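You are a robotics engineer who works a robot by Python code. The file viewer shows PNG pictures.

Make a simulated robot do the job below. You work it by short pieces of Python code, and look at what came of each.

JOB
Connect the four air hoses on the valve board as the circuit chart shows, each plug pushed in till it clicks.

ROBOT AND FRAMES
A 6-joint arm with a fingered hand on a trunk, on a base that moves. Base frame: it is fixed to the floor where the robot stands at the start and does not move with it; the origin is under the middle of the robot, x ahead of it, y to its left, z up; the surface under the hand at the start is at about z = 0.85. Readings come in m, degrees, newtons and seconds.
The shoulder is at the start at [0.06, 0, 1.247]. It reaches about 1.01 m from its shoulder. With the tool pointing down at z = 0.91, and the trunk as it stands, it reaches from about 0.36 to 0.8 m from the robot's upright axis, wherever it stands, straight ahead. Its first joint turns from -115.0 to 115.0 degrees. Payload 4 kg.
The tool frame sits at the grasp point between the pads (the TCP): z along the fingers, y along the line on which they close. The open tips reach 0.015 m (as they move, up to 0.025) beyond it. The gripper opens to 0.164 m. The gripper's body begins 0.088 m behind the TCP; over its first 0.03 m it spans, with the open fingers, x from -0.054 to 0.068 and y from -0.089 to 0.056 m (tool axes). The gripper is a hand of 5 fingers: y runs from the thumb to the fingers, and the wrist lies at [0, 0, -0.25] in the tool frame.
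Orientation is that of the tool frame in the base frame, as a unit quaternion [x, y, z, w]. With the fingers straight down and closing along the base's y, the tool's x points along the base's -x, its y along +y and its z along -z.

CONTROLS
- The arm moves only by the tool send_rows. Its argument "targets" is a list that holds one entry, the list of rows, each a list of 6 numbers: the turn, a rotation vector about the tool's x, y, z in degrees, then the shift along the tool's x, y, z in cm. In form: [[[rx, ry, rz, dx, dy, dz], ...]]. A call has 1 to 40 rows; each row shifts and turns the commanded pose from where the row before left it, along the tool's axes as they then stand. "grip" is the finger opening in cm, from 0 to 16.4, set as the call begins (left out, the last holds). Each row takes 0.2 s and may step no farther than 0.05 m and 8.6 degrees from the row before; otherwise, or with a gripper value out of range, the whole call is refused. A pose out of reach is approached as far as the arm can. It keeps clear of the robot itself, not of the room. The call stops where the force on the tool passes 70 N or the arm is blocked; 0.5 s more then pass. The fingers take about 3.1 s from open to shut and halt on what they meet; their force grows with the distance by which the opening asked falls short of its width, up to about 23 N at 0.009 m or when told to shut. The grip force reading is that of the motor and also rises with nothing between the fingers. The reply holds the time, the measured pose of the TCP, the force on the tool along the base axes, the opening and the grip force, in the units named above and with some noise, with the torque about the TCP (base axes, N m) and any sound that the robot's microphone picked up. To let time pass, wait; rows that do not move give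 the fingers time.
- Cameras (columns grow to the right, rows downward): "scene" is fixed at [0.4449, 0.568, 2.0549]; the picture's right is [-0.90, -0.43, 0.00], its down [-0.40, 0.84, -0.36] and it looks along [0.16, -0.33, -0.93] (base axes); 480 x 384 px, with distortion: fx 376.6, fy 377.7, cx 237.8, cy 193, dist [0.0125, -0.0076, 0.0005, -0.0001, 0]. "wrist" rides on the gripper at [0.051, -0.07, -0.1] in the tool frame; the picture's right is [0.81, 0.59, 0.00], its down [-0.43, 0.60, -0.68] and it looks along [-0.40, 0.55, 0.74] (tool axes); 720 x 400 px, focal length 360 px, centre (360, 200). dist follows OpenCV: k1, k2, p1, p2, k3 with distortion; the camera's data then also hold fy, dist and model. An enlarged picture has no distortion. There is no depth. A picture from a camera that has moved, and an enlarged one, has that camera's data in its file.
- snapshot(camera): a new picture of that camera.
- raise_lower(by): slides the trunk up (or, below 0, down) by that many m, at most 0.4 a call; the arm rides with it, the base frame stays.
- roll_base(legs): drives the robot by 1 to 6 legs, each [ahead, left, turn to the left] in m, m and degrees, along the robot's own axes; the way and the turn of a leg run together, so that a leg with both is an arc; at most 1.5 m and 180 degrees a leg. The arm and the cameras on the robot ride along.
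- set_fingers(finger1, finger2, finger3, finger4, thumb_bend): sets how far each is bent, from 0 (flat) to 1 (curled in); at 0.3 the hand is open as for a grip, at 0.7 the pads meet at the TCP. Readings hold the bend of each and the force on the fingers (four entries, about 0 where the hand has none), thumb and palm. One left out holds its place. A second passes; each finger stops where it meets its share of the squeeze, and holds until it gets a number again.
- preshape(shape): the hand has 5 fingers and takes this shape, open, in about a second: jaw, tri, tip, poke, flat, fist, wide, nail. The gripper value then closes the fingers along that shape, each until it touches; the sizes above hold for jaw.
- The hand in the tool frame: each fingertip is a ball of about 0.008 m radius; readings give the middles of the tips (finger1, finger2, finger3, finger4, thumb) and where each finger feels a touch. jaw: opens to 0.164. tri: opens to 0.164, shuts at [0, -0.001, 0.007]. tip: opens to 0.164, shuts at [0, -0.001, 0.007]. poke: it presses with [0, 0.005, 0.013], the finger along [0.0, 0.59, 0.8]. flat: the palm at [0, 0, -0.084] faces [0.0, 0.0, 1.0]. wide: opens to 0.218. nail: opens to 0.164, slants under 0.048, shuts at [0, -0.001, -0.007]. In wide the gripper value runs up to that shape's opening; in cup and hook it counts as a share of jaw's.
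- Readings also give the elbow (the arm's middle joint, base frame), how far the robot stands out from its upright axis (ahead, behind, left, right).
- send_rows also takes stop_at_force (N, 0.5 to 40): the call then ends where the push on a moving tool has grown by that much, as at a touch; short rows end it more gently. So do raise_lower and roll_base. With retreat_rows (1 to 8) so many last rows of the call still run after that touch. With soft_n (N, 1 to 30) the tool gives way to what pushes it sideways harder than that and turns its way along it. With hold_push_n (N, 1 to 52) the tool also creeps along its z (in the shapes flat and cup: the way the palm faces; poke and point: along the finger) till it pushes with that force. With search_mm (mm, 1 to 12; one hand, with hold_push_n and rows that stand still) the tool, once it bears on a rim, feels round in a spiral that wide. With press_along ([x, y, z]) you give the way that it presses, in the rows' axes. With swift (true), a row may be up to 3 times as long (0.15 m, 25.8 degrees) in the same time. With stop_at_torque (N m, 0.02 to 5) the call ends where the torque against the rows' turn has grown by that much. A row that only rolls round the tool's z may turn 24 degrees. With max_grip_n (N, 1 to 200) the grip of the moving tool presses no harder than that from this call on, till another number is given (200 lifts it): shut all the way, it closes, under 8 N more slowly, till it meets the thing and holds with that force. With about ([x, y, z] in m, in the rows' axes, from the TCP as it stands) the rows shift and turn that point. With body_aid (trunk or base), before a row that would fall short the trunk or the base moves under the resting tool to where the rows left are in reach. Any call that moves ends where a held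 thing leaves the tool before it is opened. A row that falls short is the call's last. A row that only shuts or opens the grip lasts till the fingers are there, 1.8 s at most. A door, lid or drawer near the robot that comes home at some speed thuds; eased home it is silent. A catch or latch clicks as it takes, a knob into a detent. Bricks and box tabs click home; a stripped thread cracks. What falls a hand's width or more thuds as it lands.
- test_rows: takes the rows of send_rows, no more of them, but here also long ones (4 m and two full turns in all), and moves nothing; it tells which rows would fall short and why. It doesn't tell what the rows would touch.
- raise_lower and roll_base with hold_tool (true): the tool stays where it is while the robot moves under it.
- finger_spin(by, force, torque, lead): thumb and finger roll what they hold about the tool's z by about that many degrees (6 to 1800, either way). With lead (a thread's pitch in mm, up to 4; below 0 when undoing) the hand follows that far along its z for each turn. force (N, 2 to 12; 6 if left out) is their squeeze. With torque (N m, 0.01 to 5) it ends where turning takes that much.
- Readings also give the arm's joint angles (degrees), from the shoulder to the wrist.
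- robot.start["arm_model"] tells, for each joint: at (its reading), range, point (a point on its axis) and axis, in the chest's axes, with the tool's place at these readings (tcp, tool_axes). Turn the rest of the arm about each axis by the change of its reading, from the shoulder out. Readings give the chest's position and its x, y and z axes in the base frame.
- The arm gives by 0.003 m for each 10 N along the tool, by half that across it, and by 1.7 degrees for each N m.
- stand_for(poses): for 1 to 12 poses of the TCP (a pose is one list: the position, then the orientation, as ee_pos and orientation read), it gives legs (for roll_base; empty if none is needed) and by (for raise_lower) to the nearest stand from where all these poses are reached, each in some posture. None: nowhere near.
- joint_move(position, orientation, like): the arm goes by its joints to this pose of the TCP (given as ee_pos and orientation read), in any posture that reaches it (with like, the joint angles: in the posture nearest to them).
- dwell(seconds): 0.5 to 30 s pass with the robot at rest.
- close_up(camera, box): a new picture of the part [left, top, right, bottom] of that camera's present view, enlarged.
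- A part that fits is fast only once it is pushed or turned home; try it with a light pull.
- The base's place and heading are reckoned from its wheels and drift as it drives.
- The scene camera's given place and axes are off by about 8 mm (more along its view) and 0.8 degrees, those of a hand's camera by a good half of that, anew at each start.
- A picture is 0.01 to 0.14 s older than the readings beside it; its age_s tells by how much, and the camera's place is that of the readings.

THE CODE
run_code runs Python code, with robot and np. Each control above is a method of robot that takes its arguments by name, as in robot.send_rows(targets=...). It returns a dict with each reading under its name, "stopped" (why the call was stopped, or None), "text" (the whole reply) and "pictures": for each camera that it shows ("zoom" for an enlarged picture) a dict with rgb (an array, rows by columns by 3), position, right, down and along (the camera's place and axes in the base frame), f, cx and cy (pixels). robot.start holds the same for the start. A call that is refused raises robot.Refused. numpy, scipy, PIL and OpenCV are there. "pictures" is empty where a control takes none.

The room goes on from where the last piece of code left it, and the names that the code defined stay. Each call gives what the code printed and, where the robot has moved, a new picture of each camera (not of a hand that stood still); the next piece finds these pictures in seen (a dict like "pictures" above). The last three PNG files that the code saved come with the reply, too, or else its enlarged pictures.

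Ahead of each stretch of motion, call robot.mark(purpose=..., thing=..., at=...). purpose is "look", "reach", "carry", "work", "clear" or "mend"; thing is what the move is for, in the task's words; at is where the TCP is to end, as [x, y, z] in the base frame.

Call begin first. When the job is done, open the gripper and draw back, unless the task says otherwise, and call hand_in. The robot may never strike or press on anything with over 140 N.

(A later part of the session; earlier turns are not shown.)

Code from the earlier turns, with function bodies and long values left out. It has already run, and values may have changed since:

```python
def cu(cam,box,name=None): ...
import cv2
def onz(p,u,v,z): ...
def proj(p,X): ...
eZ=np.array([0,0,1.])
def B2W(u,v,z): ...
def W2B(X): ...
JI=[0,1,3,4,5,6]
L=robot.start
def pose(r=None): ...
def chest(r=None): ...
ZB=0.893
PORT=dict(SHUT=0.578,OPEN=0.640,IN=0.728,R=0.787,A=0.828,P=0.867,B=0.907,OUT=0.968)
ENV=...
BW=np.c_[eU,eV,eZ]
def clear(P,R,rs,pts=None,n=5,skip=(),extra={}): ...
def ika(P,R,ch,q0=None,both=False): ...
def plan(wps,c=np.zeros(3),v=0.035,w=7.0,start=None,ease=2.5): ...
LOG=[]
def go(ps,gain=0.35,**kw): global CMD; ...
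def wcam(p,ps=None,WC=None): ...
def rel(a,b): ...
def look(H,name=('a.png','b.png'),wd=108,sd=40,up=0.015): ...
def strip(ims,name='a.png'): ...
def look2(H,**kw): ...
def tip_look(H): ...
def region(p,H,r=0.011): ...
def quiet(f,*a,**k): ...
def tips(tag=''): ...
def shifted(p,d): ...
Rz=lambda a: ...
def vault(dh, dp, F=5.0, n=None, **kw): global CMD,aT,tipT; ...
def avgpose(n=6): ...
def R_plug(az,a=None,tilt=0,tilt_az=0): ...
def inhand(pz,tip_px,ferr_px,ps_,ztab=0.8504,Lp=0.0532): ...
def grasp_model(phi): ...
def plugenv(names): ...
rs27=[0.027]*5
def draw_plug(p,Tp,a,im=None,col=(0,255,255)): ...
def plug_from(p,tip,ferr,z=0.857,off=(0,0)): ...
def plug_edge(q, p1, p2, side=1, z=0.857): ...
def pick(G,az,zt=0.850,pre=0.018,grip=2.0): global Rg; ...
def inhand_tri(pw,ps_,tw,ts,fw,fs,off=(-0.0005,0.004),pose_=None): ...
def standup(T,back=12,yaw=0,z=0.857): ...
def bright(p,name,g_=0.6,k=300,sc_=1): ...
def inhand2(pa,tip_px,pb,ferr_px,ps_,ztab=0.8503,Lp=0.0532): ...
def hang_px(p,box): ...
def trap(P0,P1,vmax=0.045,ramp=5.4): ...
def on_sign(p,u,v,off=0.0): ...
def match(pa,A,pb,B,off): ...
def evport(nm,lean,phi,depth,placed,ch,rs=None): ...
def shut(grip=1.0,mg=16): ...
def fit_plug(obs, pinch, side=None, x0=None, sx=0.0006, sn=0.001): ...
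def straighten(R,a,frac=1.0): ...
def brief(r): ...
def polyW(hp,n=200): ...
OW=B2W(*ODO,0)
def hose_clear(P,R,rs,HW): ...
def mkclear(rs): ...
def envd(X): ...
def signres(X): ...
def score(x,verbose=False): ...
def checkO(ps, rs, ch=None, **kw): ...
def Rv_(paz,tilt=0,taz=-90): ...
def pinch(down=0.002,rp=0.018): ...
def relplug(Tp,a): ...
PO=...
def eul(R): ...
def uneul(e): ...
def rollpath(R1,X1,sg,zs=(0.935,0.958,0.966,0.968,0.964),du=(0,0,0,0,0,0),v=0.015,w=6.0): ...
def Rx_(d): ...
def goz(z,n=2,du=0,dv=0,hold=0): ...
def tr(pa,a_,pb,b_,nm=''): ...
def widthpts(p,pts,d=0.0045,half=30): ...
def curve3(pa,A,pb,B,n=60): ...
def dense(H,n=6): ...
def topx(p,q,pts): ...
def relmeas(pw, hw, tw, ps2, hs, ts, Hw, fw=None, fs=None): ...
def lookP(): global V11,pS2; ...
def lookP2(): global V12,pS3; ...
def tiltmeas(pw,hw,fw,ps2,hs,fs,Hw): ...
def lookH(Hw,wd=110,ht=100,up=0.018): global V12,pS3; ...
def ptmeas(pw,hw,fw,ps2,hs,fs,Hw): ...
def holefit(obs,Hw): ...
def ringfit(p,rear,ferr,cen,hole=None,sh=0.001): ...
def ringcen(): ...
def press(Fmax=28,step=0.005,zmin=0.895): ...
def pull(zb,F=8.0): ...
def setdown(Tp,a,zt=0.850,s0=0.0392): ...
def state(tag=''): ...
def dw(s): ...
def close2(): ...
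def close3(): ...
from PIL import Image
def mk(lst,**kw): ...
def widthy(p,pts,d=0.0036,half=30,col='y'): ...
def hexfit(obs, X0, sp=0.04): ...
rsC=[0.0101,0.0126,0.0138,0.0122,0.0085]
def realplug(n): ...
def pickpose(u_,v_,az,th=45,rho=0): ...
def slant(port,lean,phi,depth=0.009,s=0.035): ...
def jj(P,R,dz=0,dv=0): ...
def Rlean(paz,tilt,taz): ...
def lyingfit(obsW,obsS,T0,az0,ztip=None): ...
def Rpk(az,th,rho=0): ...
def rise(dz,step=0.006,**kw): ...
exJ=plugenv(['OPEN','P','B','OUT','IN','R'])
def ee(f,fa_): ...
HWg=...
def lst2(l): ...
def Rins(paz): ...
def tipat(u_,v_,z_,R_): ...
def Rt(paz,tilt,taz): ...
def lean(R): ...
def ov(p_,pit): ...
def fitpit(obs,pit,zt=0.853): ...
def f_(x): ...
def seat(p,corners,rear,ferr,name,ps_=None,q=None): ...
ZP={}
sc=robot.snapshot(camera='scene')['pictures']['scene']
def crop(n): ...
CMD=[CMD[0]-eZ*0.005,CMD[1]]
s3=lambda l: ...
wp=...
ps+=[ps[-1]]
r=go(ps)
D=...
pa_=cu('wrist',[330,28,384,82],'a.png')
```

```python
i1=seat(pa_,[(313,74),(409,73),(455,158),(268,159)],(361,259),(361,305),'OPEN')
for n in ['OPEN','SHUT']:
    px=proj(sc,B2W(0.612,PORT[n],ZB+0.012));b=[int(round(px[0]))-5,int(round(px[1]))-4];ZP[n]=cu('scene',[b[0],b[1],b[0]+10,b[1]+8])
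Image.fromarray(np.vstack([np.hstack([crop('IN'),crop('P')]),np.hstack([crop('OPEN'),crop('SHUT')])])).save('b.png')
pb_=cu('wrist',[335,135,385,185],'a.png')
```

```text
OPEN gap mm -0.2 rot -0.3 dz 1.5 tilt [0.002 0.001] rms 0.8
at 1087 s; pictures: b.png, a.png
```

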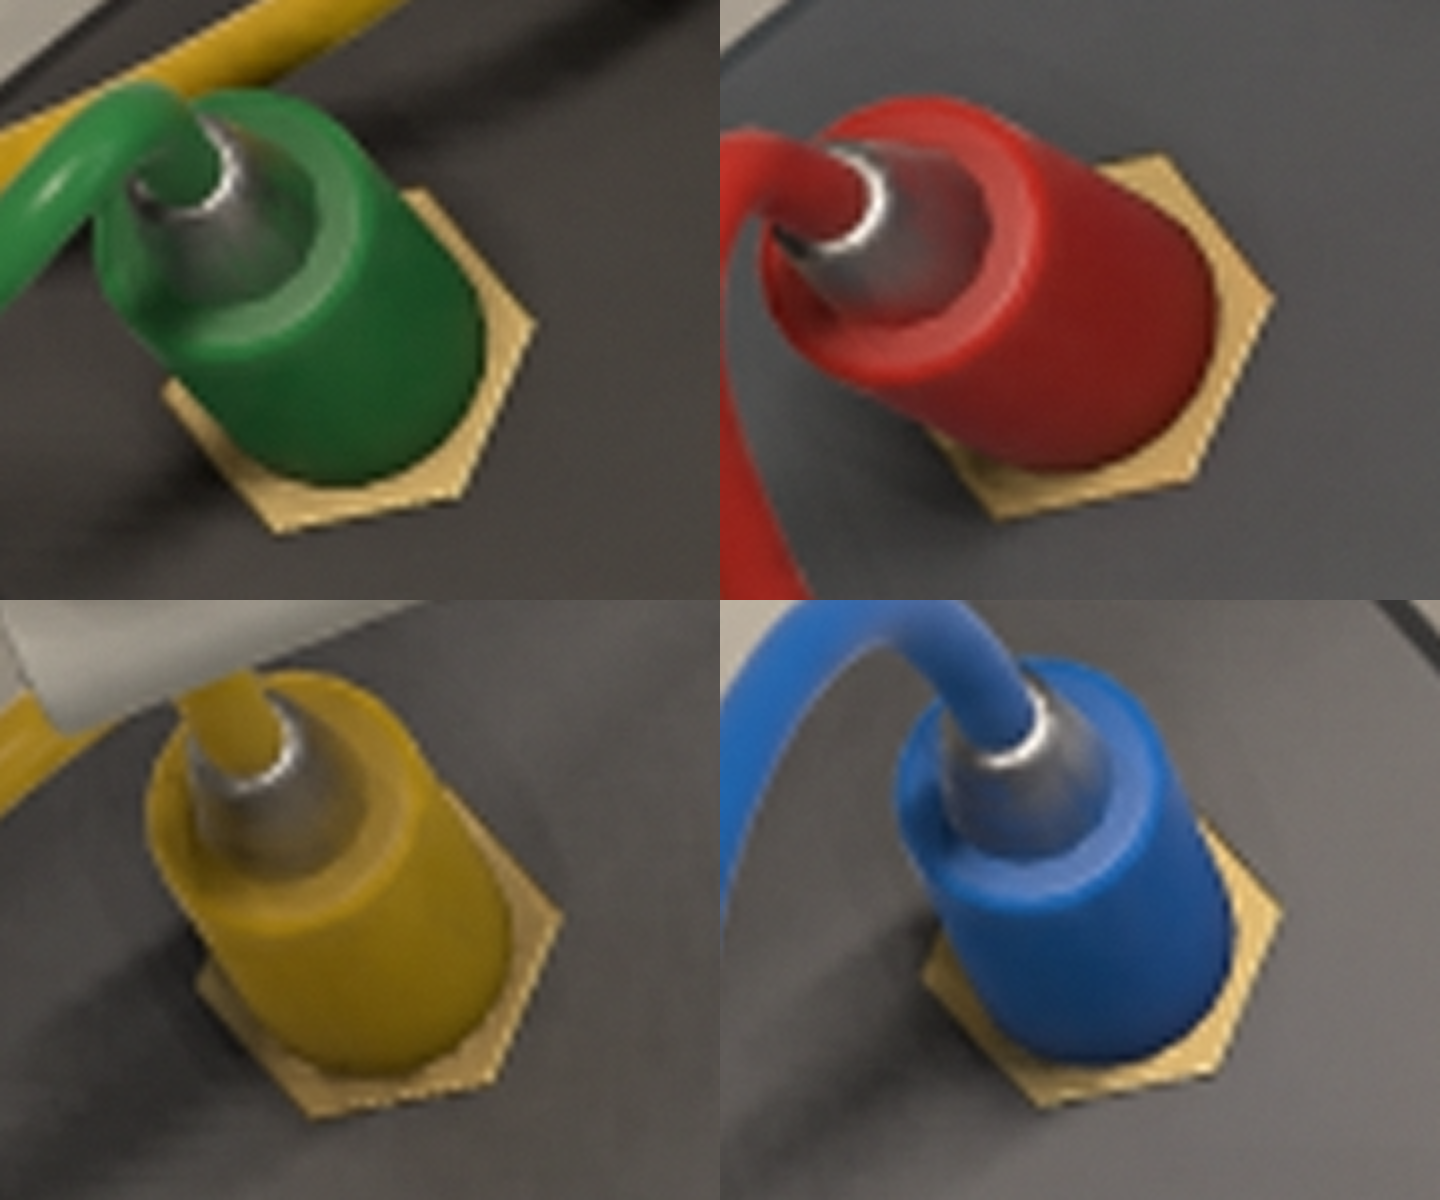

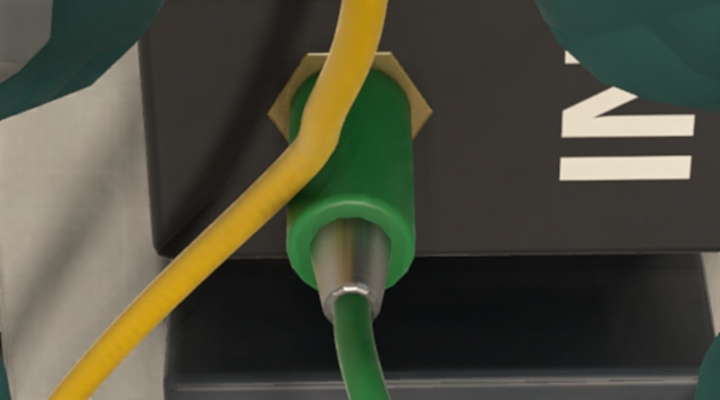

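```python
robot.mark(purpose='mend',thing='press blue plug in A flush',at=B2W(0.608,0.8335,0.921).tolist())
ex={'p'+k:realplug(k) for k in PO if k!='A'}
for paz in (72,108,144):
    R_=Rv_(paz);P_=B2W(*PO['A'],0.9225);s_=ika(P_,R_,chest(),both=True)
    print(paz,np.round(s_[0][0][JI]),clear(P_-OW,R_,[0.02]*5,[x-OW for x in s_[1]],n=3),clear(P_,R_,[0.02]*5,n=2,skip=tuple(ENV),extra=ex),clear(P_-eZ*0.002,R_,rsC,n=2,skip=tuple(ENV),extra=ex))
wp=[(B2W(0.608,0.72,1.068),Rv_(120)),(B2W(0.608,0.81,1.06),Rv_(111)),(B2W(0.608,0.8325,1.035),Rv_(108))]
ps=plan(wp,v=0.028);ps+=[ps[-1]]
checkO(ps,rs27,extra=exJ);print([hose_clear(p_-OW,r_,rs27,HWg)[0] for p_,r_ in ps])
r=go(ps);state()
z2=cu('wrist',[230,0,530,200],'a.png');pa_=cu('wrist',[330,25,390,90],'b.png')
```

```text
72 [-22.  51.  96.   0.  33. -28.] [(14, 'blocks', 'f1tip'), (52, 'rib2', 'f1prox'), (57, 'table', 'f1tip')] [(-2, 'pR', 'f5mid'), (1, 'pP', 'f2mid')] [(3, 'pR', 'f5mid'), (4, 'pP', 'f2mid')]
108 [-22.  51.  96.   0.  33. -64.] [(14, 'blocks', 'f1tip'), (51, 'air', 'f4prox'), (55, 'rib2', 'f2prox')] [(0, 'pR', 'f5mid'), (1, 'pP', 'f3mid')] [(3, 'pP', 'f3mid'), (4, 'pR', 'f5mid')]
144 [ -22.   51.   96.    0.   33. -100.] [(14, 'blocks', 'f1tip'), (52, 'rib2', 'f2prox'), (57, 'table', 'f1tip')] [(-1, 'pR', 'f1mid'), (1, 'pP', 'f3mid')] [(3, 'pP', 'f3mid'), (4, 'pR', 'f1mid')]
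11 rows; qmin [ -22.   20.   99.    0.   38. -102.] qmax [ -2.  38. 122.   0.  45. -64.] maxstep [3. 3. 4. 0. 1. 5.] end [-22.  38.  99.   0.  44. -64.] 
    [(54, 'bsign', 'f2prox', 0), (64, 'rib1', 'f2prox', 0), (68, 'rib2', 'f2prox', 9), (87, 'plugP', 'f3tip', 9), (87, 'plugR', 'f5tip', 9)]
[np.float64(117.2), np.float64(102.9), np.float64(84.1), np.float64(65.8), np.float64(51.6), np.float64(42.8), np.float64(36.8), np.float64(35.4), np.float64(26.8), np.float64(24.4), np.float64(24.4)]
t 1089.6 stopped None B [0.6064 0.8332 1.035 ] F [0.0, 0.3, 0.2] T [0.02, 0.01, -0.03] q [-22.1, 37.2, 0.0, 99.4, -0.3, 43.3, -64.0]
  bend [0.61, 0.61, 0.61, 0.61, 0.61] ff [0.0, 0.0, 0.1, 0.1, 0.1, 0.0] gap 0.0358 gf 0.1 {}
  meas-cmd mm [-1.6  0.7  0. ] deg [-0.32 -0.12  0.26]
 t 1089.6 r [25.5 26.1 25.6 26.5 25.6] az [ 35. -37.] sep 30.5 [0.0, 0.0, 0.1, 0.1, 0.1] gf 0.1 z 1.035 Fz 0.2
at 1090 s; pictures: scene, wrist, a.png, b.png
```

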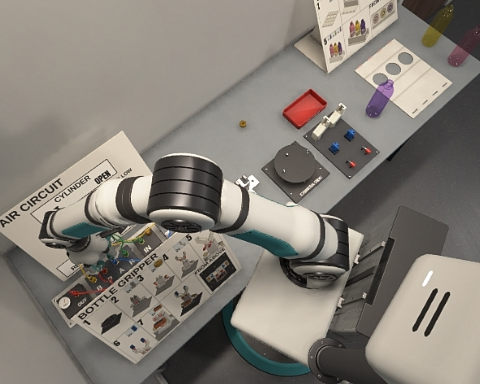

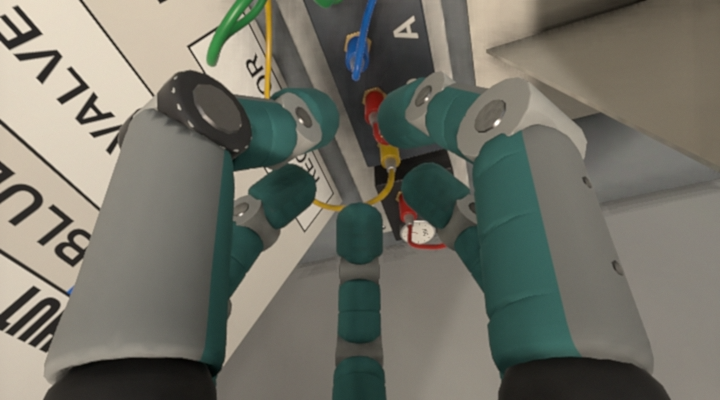

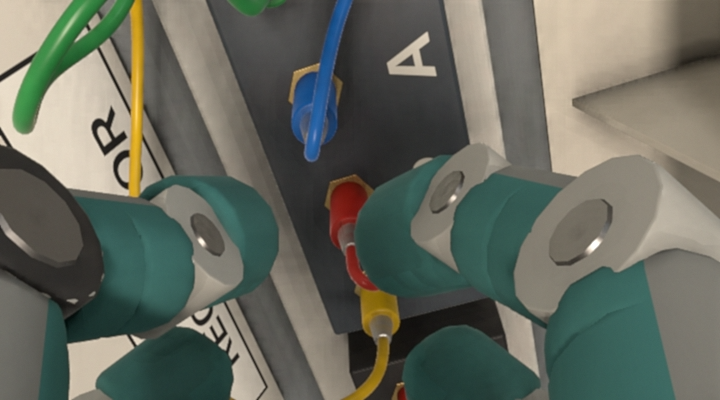

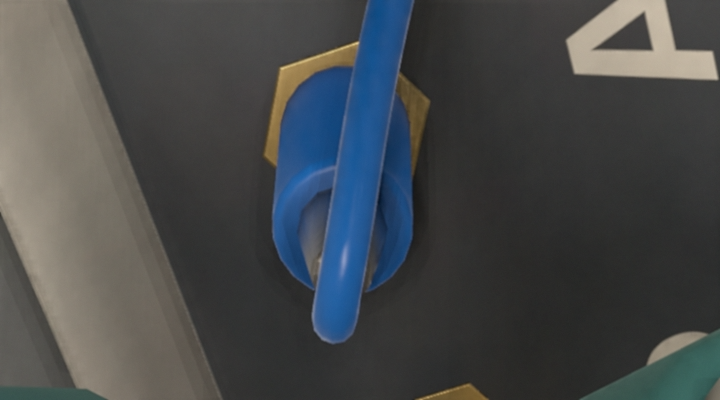

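```python
i1=seat(pa_,[(280,67),(430,100),(264,155)],(343,230),(342,273),'A')
Image.fromarray(i1).save('a.png')
```

```text
A gap mm 2.5 rot 0.3 dz 0.9 tilt [0.002 0.   ] rms 0.7
at 1090 s; pictures: a.png
```

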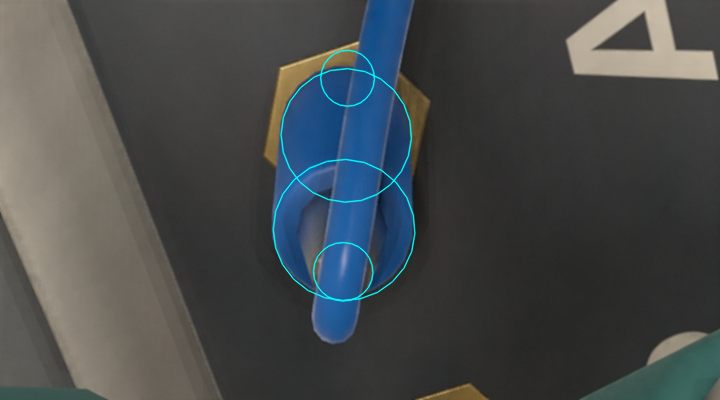

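```python
ps=plan([(CMD[0]+B2W(0.001,0.0003,-0.030),CMD[1]),(CMD[0]+B2W(0.0012,0.0003,-0.072),CMD[1])],v=0.007,ease=0)
r=go(ps,grip=3.2,stop_at_force=4,gain=0)
if not r['stopped']:
    ps=plan([(CMD[0]-eZ*0.019,CMD[1])],v=0.004,ease=0);ps+=[ps[-1]]
    r=go(ps,grip=2.5,stop_at_force=4,gain=0)
state()
z2=cu('wrist',[270,70,470,260],'a.png')
```

```text
t 1093.1 stopped None B [0.6087 0.8329 0.9649] F [0.9, -0.3, -0.6] T [0.02, 0.01, -0.04] q [-21.9, 45.2, 0.0, 97.8, -0.3, 36.9, -64.1]
  bend [0.63, 0.62, 0.63, 0.63, 0.62] ff [0.0, 0.0, 0.1, 0.1, 0.1, 0.1] gap 0.0325 gf 0.1 {}
  meas-cmd mm [ 0.1 -0.2  1.9] deg [-0.21 -0.08  0.17]
t 1094.5 stopped None B [0.61   0.8322 0.9464] F [0.7, -0.2, -0.4] T [-0.01, 0.03, 0.02] q [-21.8, 47.7, 0.0, 97.0, -0.3, 35.3, -64.2]
  bend [0.64, 0.65, 0.64, 0.64, 0.64] ff [0.0, 0.0, 0.1, 0.0, 0.1, 0.0] gap 0.0245 gf 0.0 {}
  meas-cmd mm [ 1.3 -0.9  2.4] deg [-0.21 -0.08  0.17]
 t 1094.5 r [19.7 18.9 19.9 19.4 20.7] az [ 35. -37.] sep 22.9 [0.0, 0.0, 0.1, 0.0, 0.1] gf 0.0 z 0.9464 Fz -0.4
at 1095 s; pictures: scene, wrist, a.png
```

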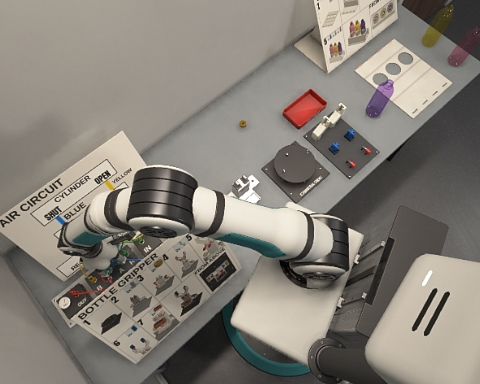

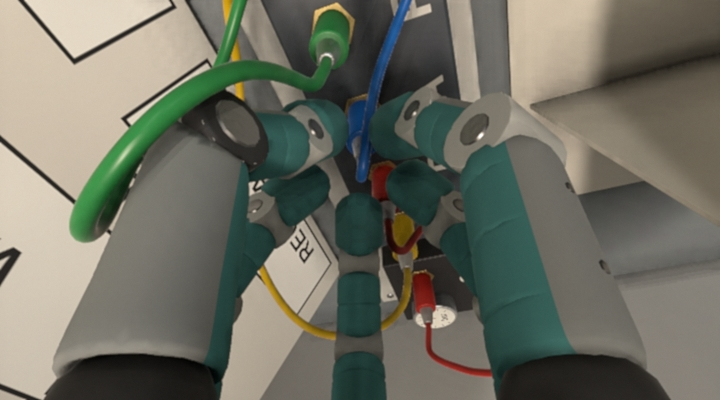

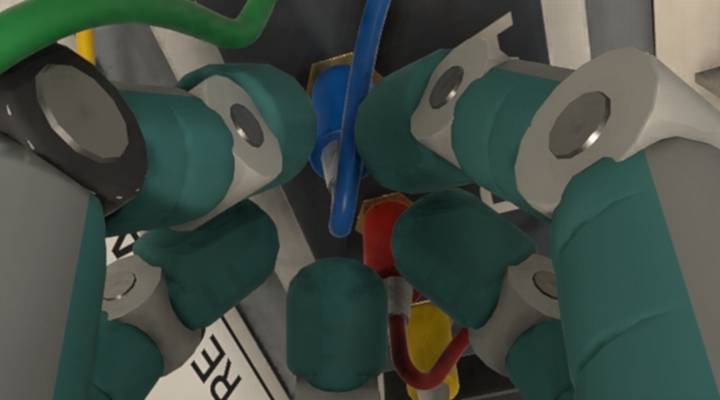

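```python
Pm,Rm=pose();q=wcam(z2,(Pm,Rm));fe=onz(q,343,152,ZB+0.0275+0.001);print(W2B(fe),W2B(Pm))
dd=(fe-Pm)@BW;print(np.round(dd*1000,1))
ps=plan([(CMD[0]+B2W(np.clip(dd[0],-0.002,0.002),np.clip(dd[1],-0.002,0.002),0.9245-Pm[2]),CMD[1])],v=0.004,ease=1.5);ps+=[ps[-1]]
r=go(ps,grip=2.1,stop_at_force=4,gain=0);state()
z2=cu('wrist',[305,110,415,230],'a.png')
```

```text
[0.6091 0.8304 0.9215] [0.61   0.8322 0.9464]
[ -0.9  -1.8 -24.9]
t 1097.0 stopped None B [0.6062 0.8316 0.9243] F [0.4, 0.9, 0.3] T [-0.01, -0.01, -0.02] q [-21.9, 50.1, 0.0, 96.6, -0.4, 33.3, -64.1]
  bend [0.65, 0.65, 0.65, 0.65, 0.65] ff [0.1, 0.0, 0.0, 0.0, 0.1, 0.1] gap 0.0205 gf 0.1 {}
  meas-cmd mm [-1.5  0.4  2.2] deg [-0.21 -0.08  0.17]
 t 1097.0 r [18.7 18.6 18.7 17.5 17.7] az [ 38. -37.] sep 22.8 [0.1, 0.0, 0.0, 0.0, 0.1] gf 0.1 z 0.9243 Fz 0.3
at 1097 s; pictures: scene, wrist, a.png
```

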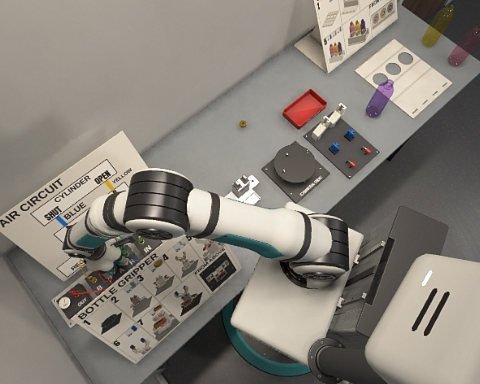

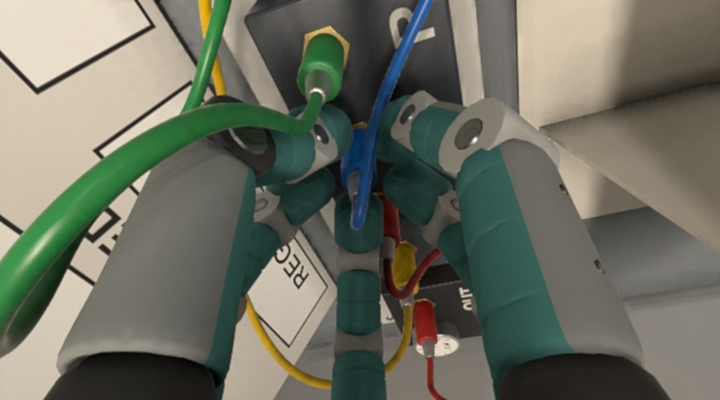

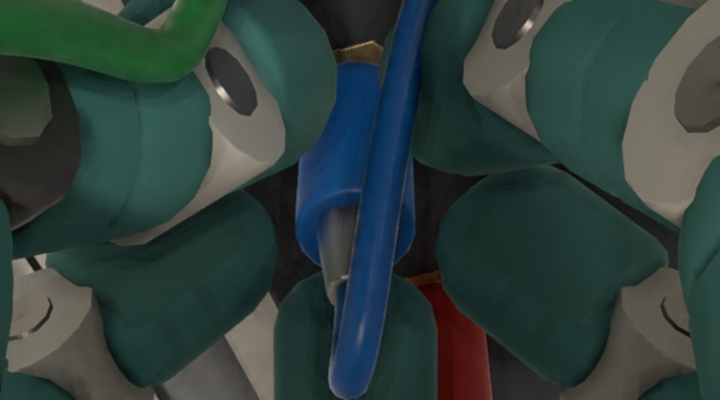

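```python
r=quiet(go,[tuple(CMD)]*8,gain=0,grip=0,max_grip_n=200);state();print(np.round(np.array(L['ft_force'])@BW,1));ringcen()
z0_=pose()[0][2]
if min(L['finger forces'][:5])>8:
    h=press(Fmax=20,step=0.0065);print(h);state();print('went',round((z0_-pose()[0][2])*1000,1))
z2=cu('wrist',[305,110,415,230],'z2.png')
```

```text
t 1099.1 r [10.3 12.4 14.2 11.4 10.5] az [ 39. -38.] sep 16.6 [14.4, 15.7, 17.9, 16.0, 19.1] gf 16.0 z 0.9243 Fz -0.2
[ 1.9  0.  -0.2]
ring centre [-0.8  2.1  6.6]
  t 1100.0 z 0.923 cmd 0.9156 F [-3.1, 1.1, 13.1] heard None None
     F [-3.3 -0.2 13.1] ff [22.3, 24.3, 24.8, 22.3, 26.9]
  t 1100.7 z 0.9227 cmd 0.9118 F [-0.9, -0.1, 17.3] heard None None
     F [-0.8 -0.4 17.3] ff [22.7, 24.8, 25.6, 23.4, 27.9]
  t 1101.4 z 0.9217 cmd 0.9097 F [-3.5, -1.6, 25.0] heard None None
     F [-2.6 -2.8 25. ] ff [24.2, 25.6, 25.6, 23.7, 29.5]
[]
 t 1101.4 r [ 9.7 12.4 14.3 11.4  8.7] az [ 41. -36.] sep 16.8 [24.2, 25.6, 25.6, 23.7, 29.5] gf 22.9 z 0.9217 Fz 25.0
went 2.6
at 1101 s; pictures: scene, wrist, z2.png
```

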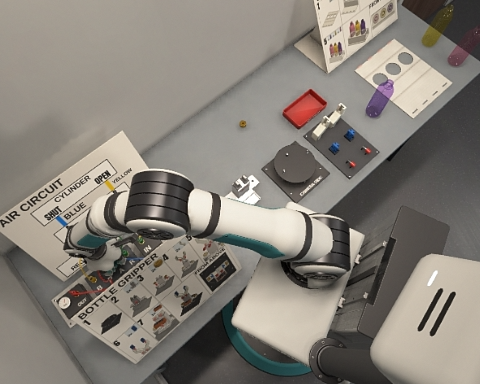

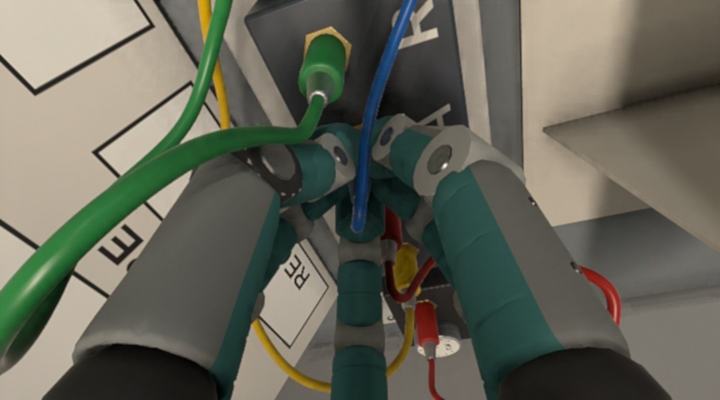

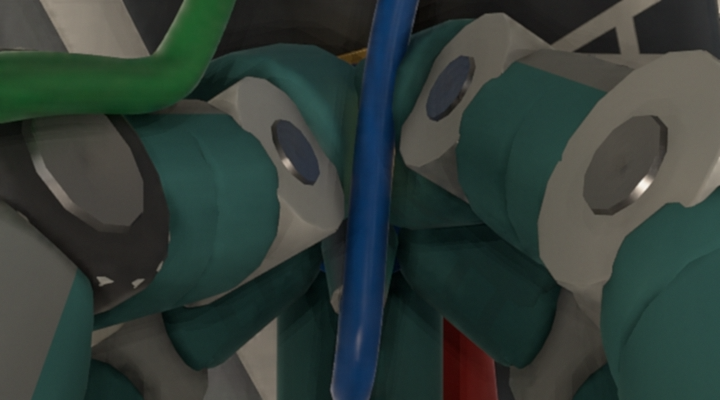

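```python
robot.mark(purpose='clear',thing='let go of blue plug in A',at=B2W(0.608,0.833,1.04).tolist())
r=goz(CMD[0][2]+0.0095,n=3,hold=0)
r=go([tuple(CMD)]*6,gain=0,grip=2.1);state()
r=rise(0.02);state()
if not r['stopped']:
    ps=[(CMD[0]+eZ*z_,CMD[1]) for z_ in [0.002,0.005]+list(np.arange(0.009,0.0995,0.005))]
    r=go(ps,grip=3.4,stop_at_force=4,gain=0);state()
pa_=cu('wrist',[330,25,390,90],'b.png')
```

```text
t 1102.3 z 0.9228 cmd 0.9192 F [0.9, -2.0, 3.0] heard None None
t 1104.3 stopped None B [0.6074 0.8305 0.9228] F [0.0, -0.5, -0.2] T [-0.03, 0.01, 0.03] q [-21.9, 50.4, 0.0, 96.5, -0.4, 33.1, -64.1]
  bend [0.65, 0.65, 0.65, 0.65, 0.65] ff [0.0, 0.0, 0.0, 0.0, 0.0, 0.1] gap 0.021 gf 0.0 {}
  meas-cmd mm [ 0.2 -0.7  3.6] deg [-0.17 -0.19  0.17]
 t 1104.3 r [18.8 18.8 18.7 19.3 19.2] az [ 35. -37.] sep 21.9 [0.0, 0.0, 0.0, 0.0, 0.0] gf 0.0 z 0.9228 Fz -0.2
t 1105.6 stopped None B [0.6069 0.8302 0.9432] F [0.3, 0.9, -0.4] T [0.0, -0.02, -0.01] q [-21.9, 47.7, 0.0, 97.7, -0.3, 34.5, -64.1]
  bend [0.65, 0.65, 0.65, 0.65, 0.65] ff [0.1, 0.1, 0.0, 0.0, 0.0, 0.0] gap 0.021 gf 0.1 {}
  meas-cmd mm [-0.3 -1.1  4. ] deg [-0.02 -0.25  0.17]
 t 1105.6 r [18.8 18.8 18.7 19.3 17.7] az [ 35. -37.] sep 21.9 [0.1, 0.1, 0.0, 0.0, 0.0] gf 0.1 z 0.9432 Fz -0.4
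t 1110.4 stopped None B [0.6082 0.8307 1.0402] F [-0.7, -0.2, -0.3] T [-0.03, 0.02, -0.03] q [-21.9, 36.7, 0.0, 99.5, -0.3, 43.8, -64.2]
  bend [0.62, 0.62, 0.62, 0.62, 0.62] ff [0.0, 0.0, 0.0, 0.0, 0.0, 0.0] gap 0.0336 gf 0.0 {}
  meas-cmd mm [ 1.1 -0.2  0.6] deg [-0.05 -0.06  0.11]
 t 1110.4 r [25.1 24.6 24.2 25.2 25.3] az [ 35. -33.] sep 27.5 [0.0, 0.0, 0.0, 0.0, 0.0] gf 0.0 z 1.0402 Fz -0.3
at 1110 s; pictures: scene, wrist, b.png
```

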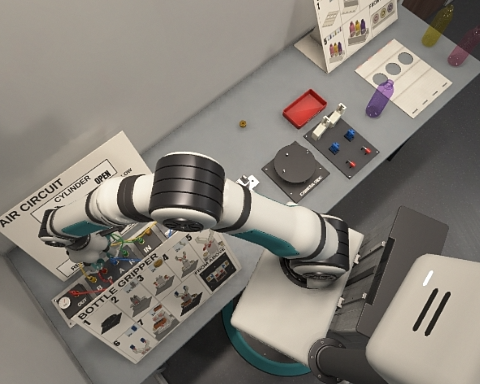

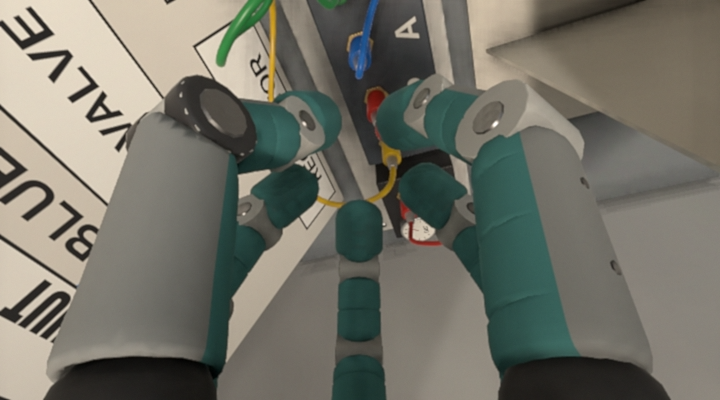

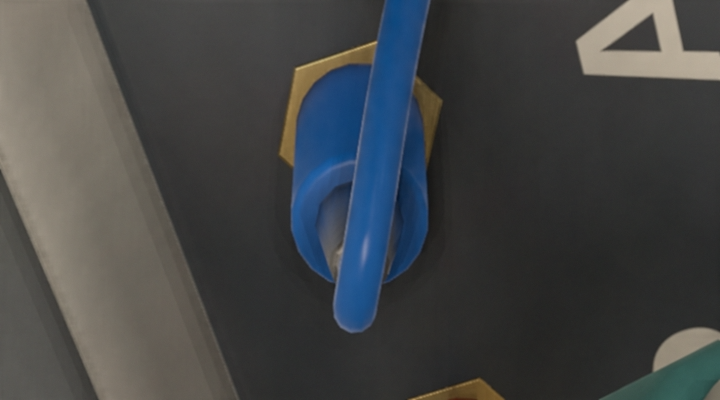

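```python
i1=seat(pa_,[(296,68),(443,100),(279,153)],(360,222),(360,263),'A')
robot.mark(purpose='clear',thing='open the hand and draw back from the valve board',at=B2W(0.62,0.36,1.13).tolist())
wp=[(B2W(0.618,0.815,1.085),Rv_(108)),(B2W(0.635,0.70,1.125),Rv_(104)),(B2W(0.635,0.52,1.135),Rv_(98)),(B2W(0.62,0.36,1.13),Rv_(92))]
ps=plan(wp,v=0.035);ps+=[ps[-1]]
qe=checkO(ps,[0.075]*5,extra=exJ)
```

```text
A gap mm 1.0 rot 0.1 dz 1.0 tilt [-0.001  0.001] rms 0.7
18 rows; qmin [ -22.   10.   99.   -0.   44. -104.] qmax [ 34.  37. 124.   0.  49. -64.] maxstep [5. 3. 3. 0. 2. 3.] end [  34.   11.  124.    0.   45. -104.] 
    [(54, 'rib2', 'f2tip', 0), (55, 'bsign', 'f2prox', 0), (74, 'air', 'f4tip', 0), (83, 'rib1', 'f1tip', 4), (104, 'plugB', 'f3tip', 0)]
at 1110 s; pictures: none, as the robot has not moved
```

```python
for r_ in LOG[-9:]:
    print(r_['t'],r_['ee_pos'][2],r_['ft_force'],r_['ft_torque'],r_.get('touch'))
px=proj(sc,B2W(0.612,PORT['A'],ZB+0.012));b=[int(round(px[0]))-5,int(round(px[1]))-4];ZP['A']=cu('scene',[b[0],b[1],b[0]+10,b[1]+8])
Image.fromarray(crop('A')).save('a.png')
```

```text
1097.0 0.9243 [0.4, 0.9, 0.3] [-0.01, -0.01, -0.02] None
1099.1 0.9243 [1.8, -0.7, -0.2] [0.01, 0.0, 0.01] [[0.0048, -0.0014, 0.0066], [0.0033, 0.0075, 0.0062], [-0.0042, 0.0075, 0.0077], [-0.0069, -0.0011, 0.0071], [0.0007, -0.0042, 0.0073]]
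1100.0 0.923 [-3.1, 1.1, 13.1] [0.04, 0.01, 0.0] [[0.0047, -0.0007, 0.0068], [0.0044, 0.0067, 0.0071], [-0.0056, 0.0079, 0.0062], [-0.007, -0.0009, 0.0073], [0.0006, -0.005, 0.0068]]
1100.7 0.9227 [-0.9, -0.1, 17.3] [0.04, 0.0, -0.03] [[0.0053, -0.0016, 0.0073], [0.0039, 0.0067, 0.0072], [-0.005, 0.0079, 0.0067], [-0.007, -0.0009, 0.0068], [0.0004, -0.0053, 0.0072]]
1101.4 0.9217 [-3.5, -1.6, 25.0] [0.04, 0.0, -0.03] [[0.0055, -0.0016, 0.0072], [0.004, 0.0075, 0.0071], [-0.0045, 0.0079, 0.0062], [-0.0068, -0.0024, 0.0071], [0.0007, -0.0045, 0.0066]]
1102.3 0.9228 [0.9, -2.0, 3.0] [0.03, -0.02, 0.01] [[0.0053, -0.0007, 0.0073], [0.0041, 0.0079, 0.0067], [-0.0045, 0.0075, 0.0076], [-0.0078, -0.0024, 0.007], [0.0001, -0.0049, 0.0065]]
1104.3 0.9228 [0.0, -0.5, -0.2] [-0.03, 0.01, 0.03] None
1105.6 0.9432 [0.3, 0.9, -0.4] [0.0, -0.02, -0.01] None
1110.4 1.0402 [-0.7, -0.2, -0.3] [-0.03, 0.02, -0.03] None
at 1110 s; pictures: a.png
```

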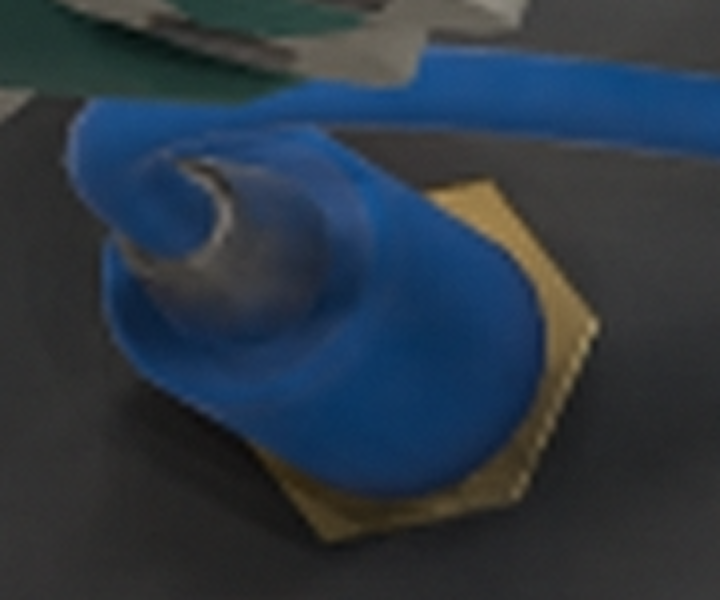

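```python
r=go(ps,grip=13.0);state()
zf=cu('scene',[50,185,215,317]);Image.fromarray(zf['rgb']).resize((1440,1152),Image.LANCZOS).save('a.png')
ims=[]
for n in ['SHUT','OPEN','IN','R','A','P','B','OUT']:
    px=proj(sc,B2W(0.612,PORT[n],ZB+0.012));b=[int(round(px[0]))-5,int(round(px[1]))-4];ZP[n]=cu('scene',[b[0],b[1],b[0]+10,b[1]+8]);ims.append(cv2.resize(crop(n),(360,300),interpolation=cv2.INTER_AREA))
Image.fromarray(np.vstack([np.hstack(ims[:4]),np.hstack(ims[4:])])).save('b.png')
s_now=robot.snapshot(camera='scene')['pictures']['scene']['rgb']
s0=robot.start['pictures']['scene']['rgb']
Image.fromarray(cv2.resize(np.hstack([s0,s_now]),None,fx=1.6,fy=1.6,interpolation=cv2.INTER_CUBIC)).save('c.png')
```

```text
t 1115.0 stopped None B [0.6211 0.3606 1.1293] F [-0.6, -0.5, -0.1] T [0.01, 0.03, -0.02] q [34.1, 10.7, 0.0, 123.6, 0.0, 45.7, -104.0]
  bend [0.38, 0.38, 0.38, 0.38, 0.39] ff [0.0, 0.0, 0.0, 0.1, 0.1, 0.0] gap 0.1296 gf 0.0 {}
  meas-cmd mm [ 1.1  0.6 -0.7] deg [-0.02  0.11 -0.  ]
 t 1115.0 r [72.2 72.7 72.9 72.  72.5] az [ 36. -36.] sep 85.6 [0.0, 0.0, 0.0, 0.1, 0.1] gf 0.0 z 1.1293 Fz -0.1
at 1115 s; pictures: scene, wrist, a.png, b.png, c.png
```

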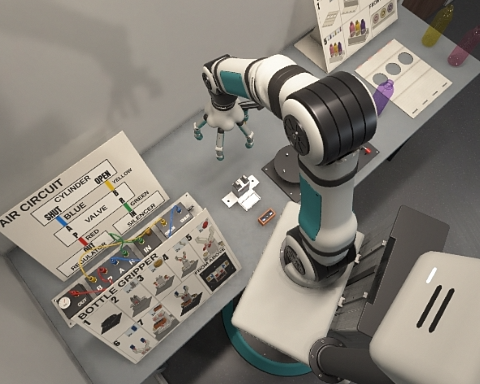

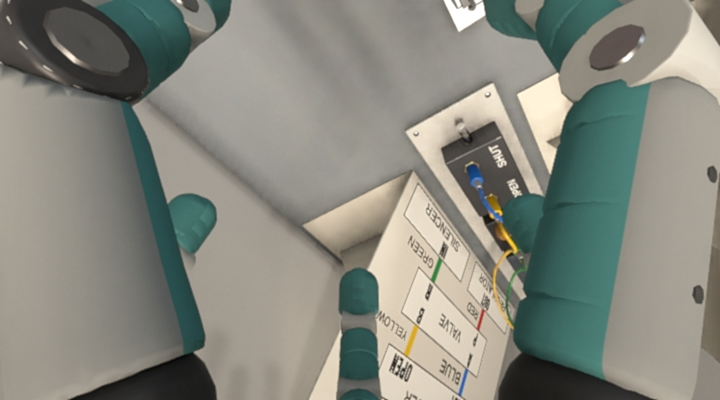

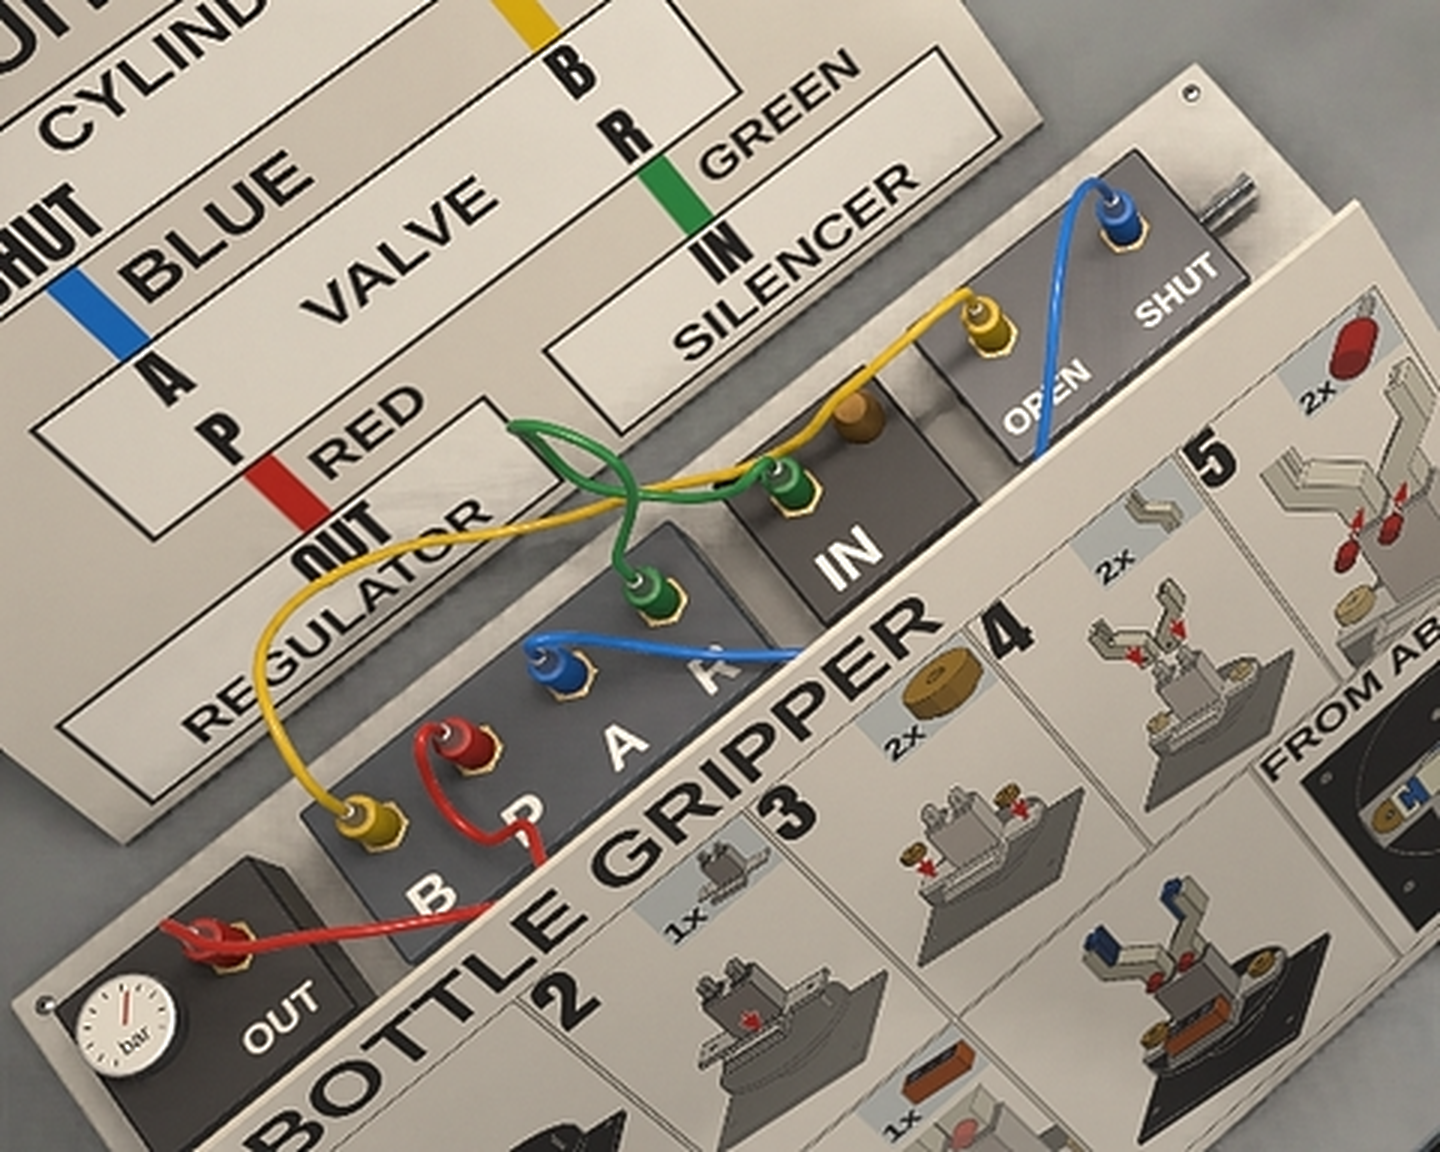

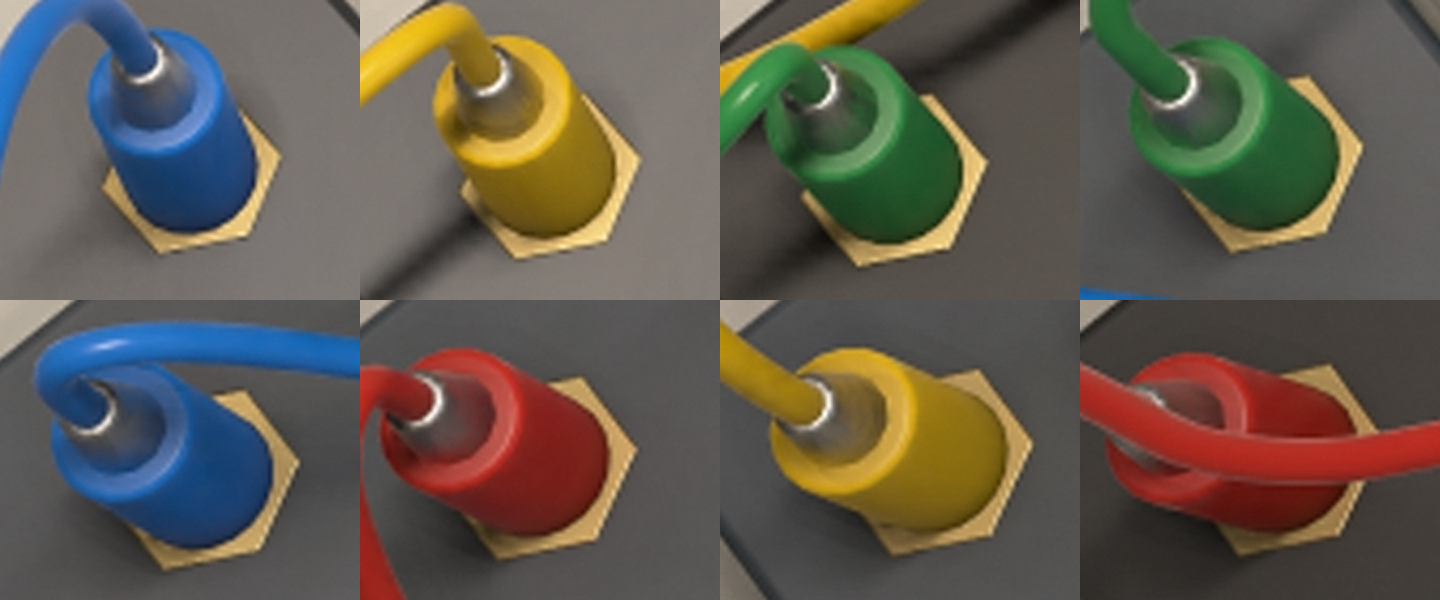

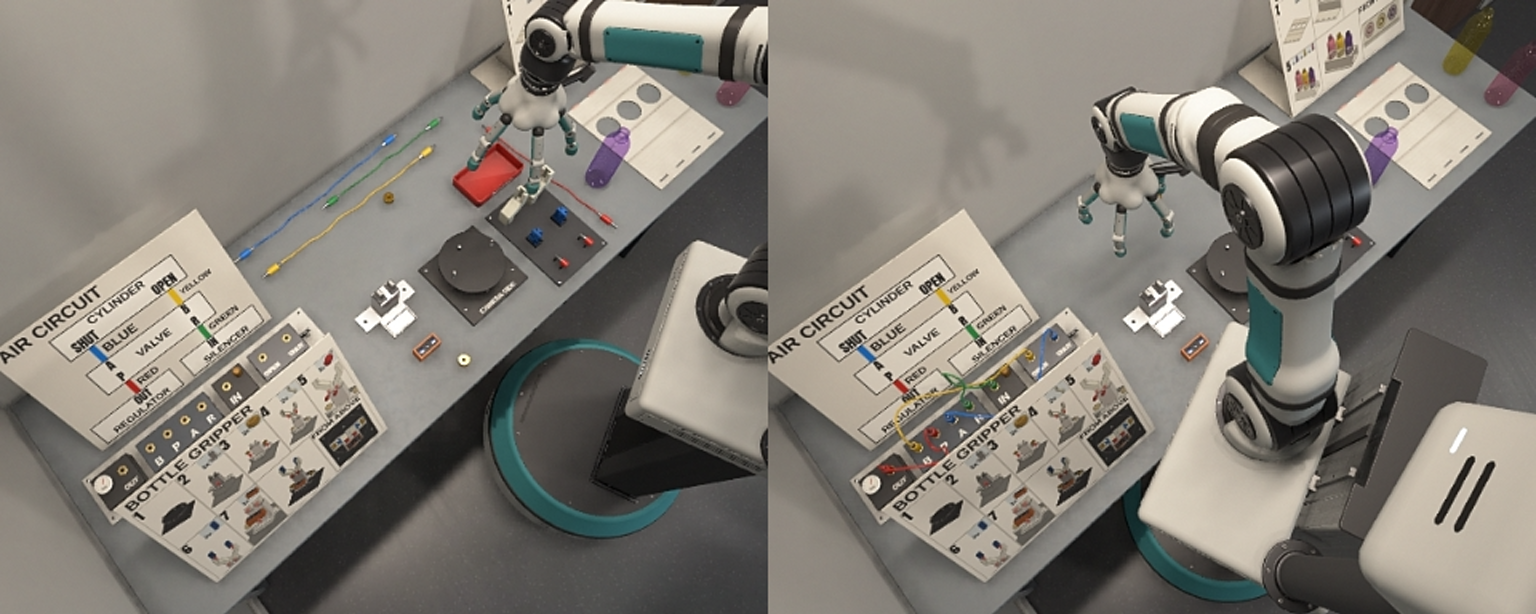

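Request:
hand_in()

```text
Handed in.
```

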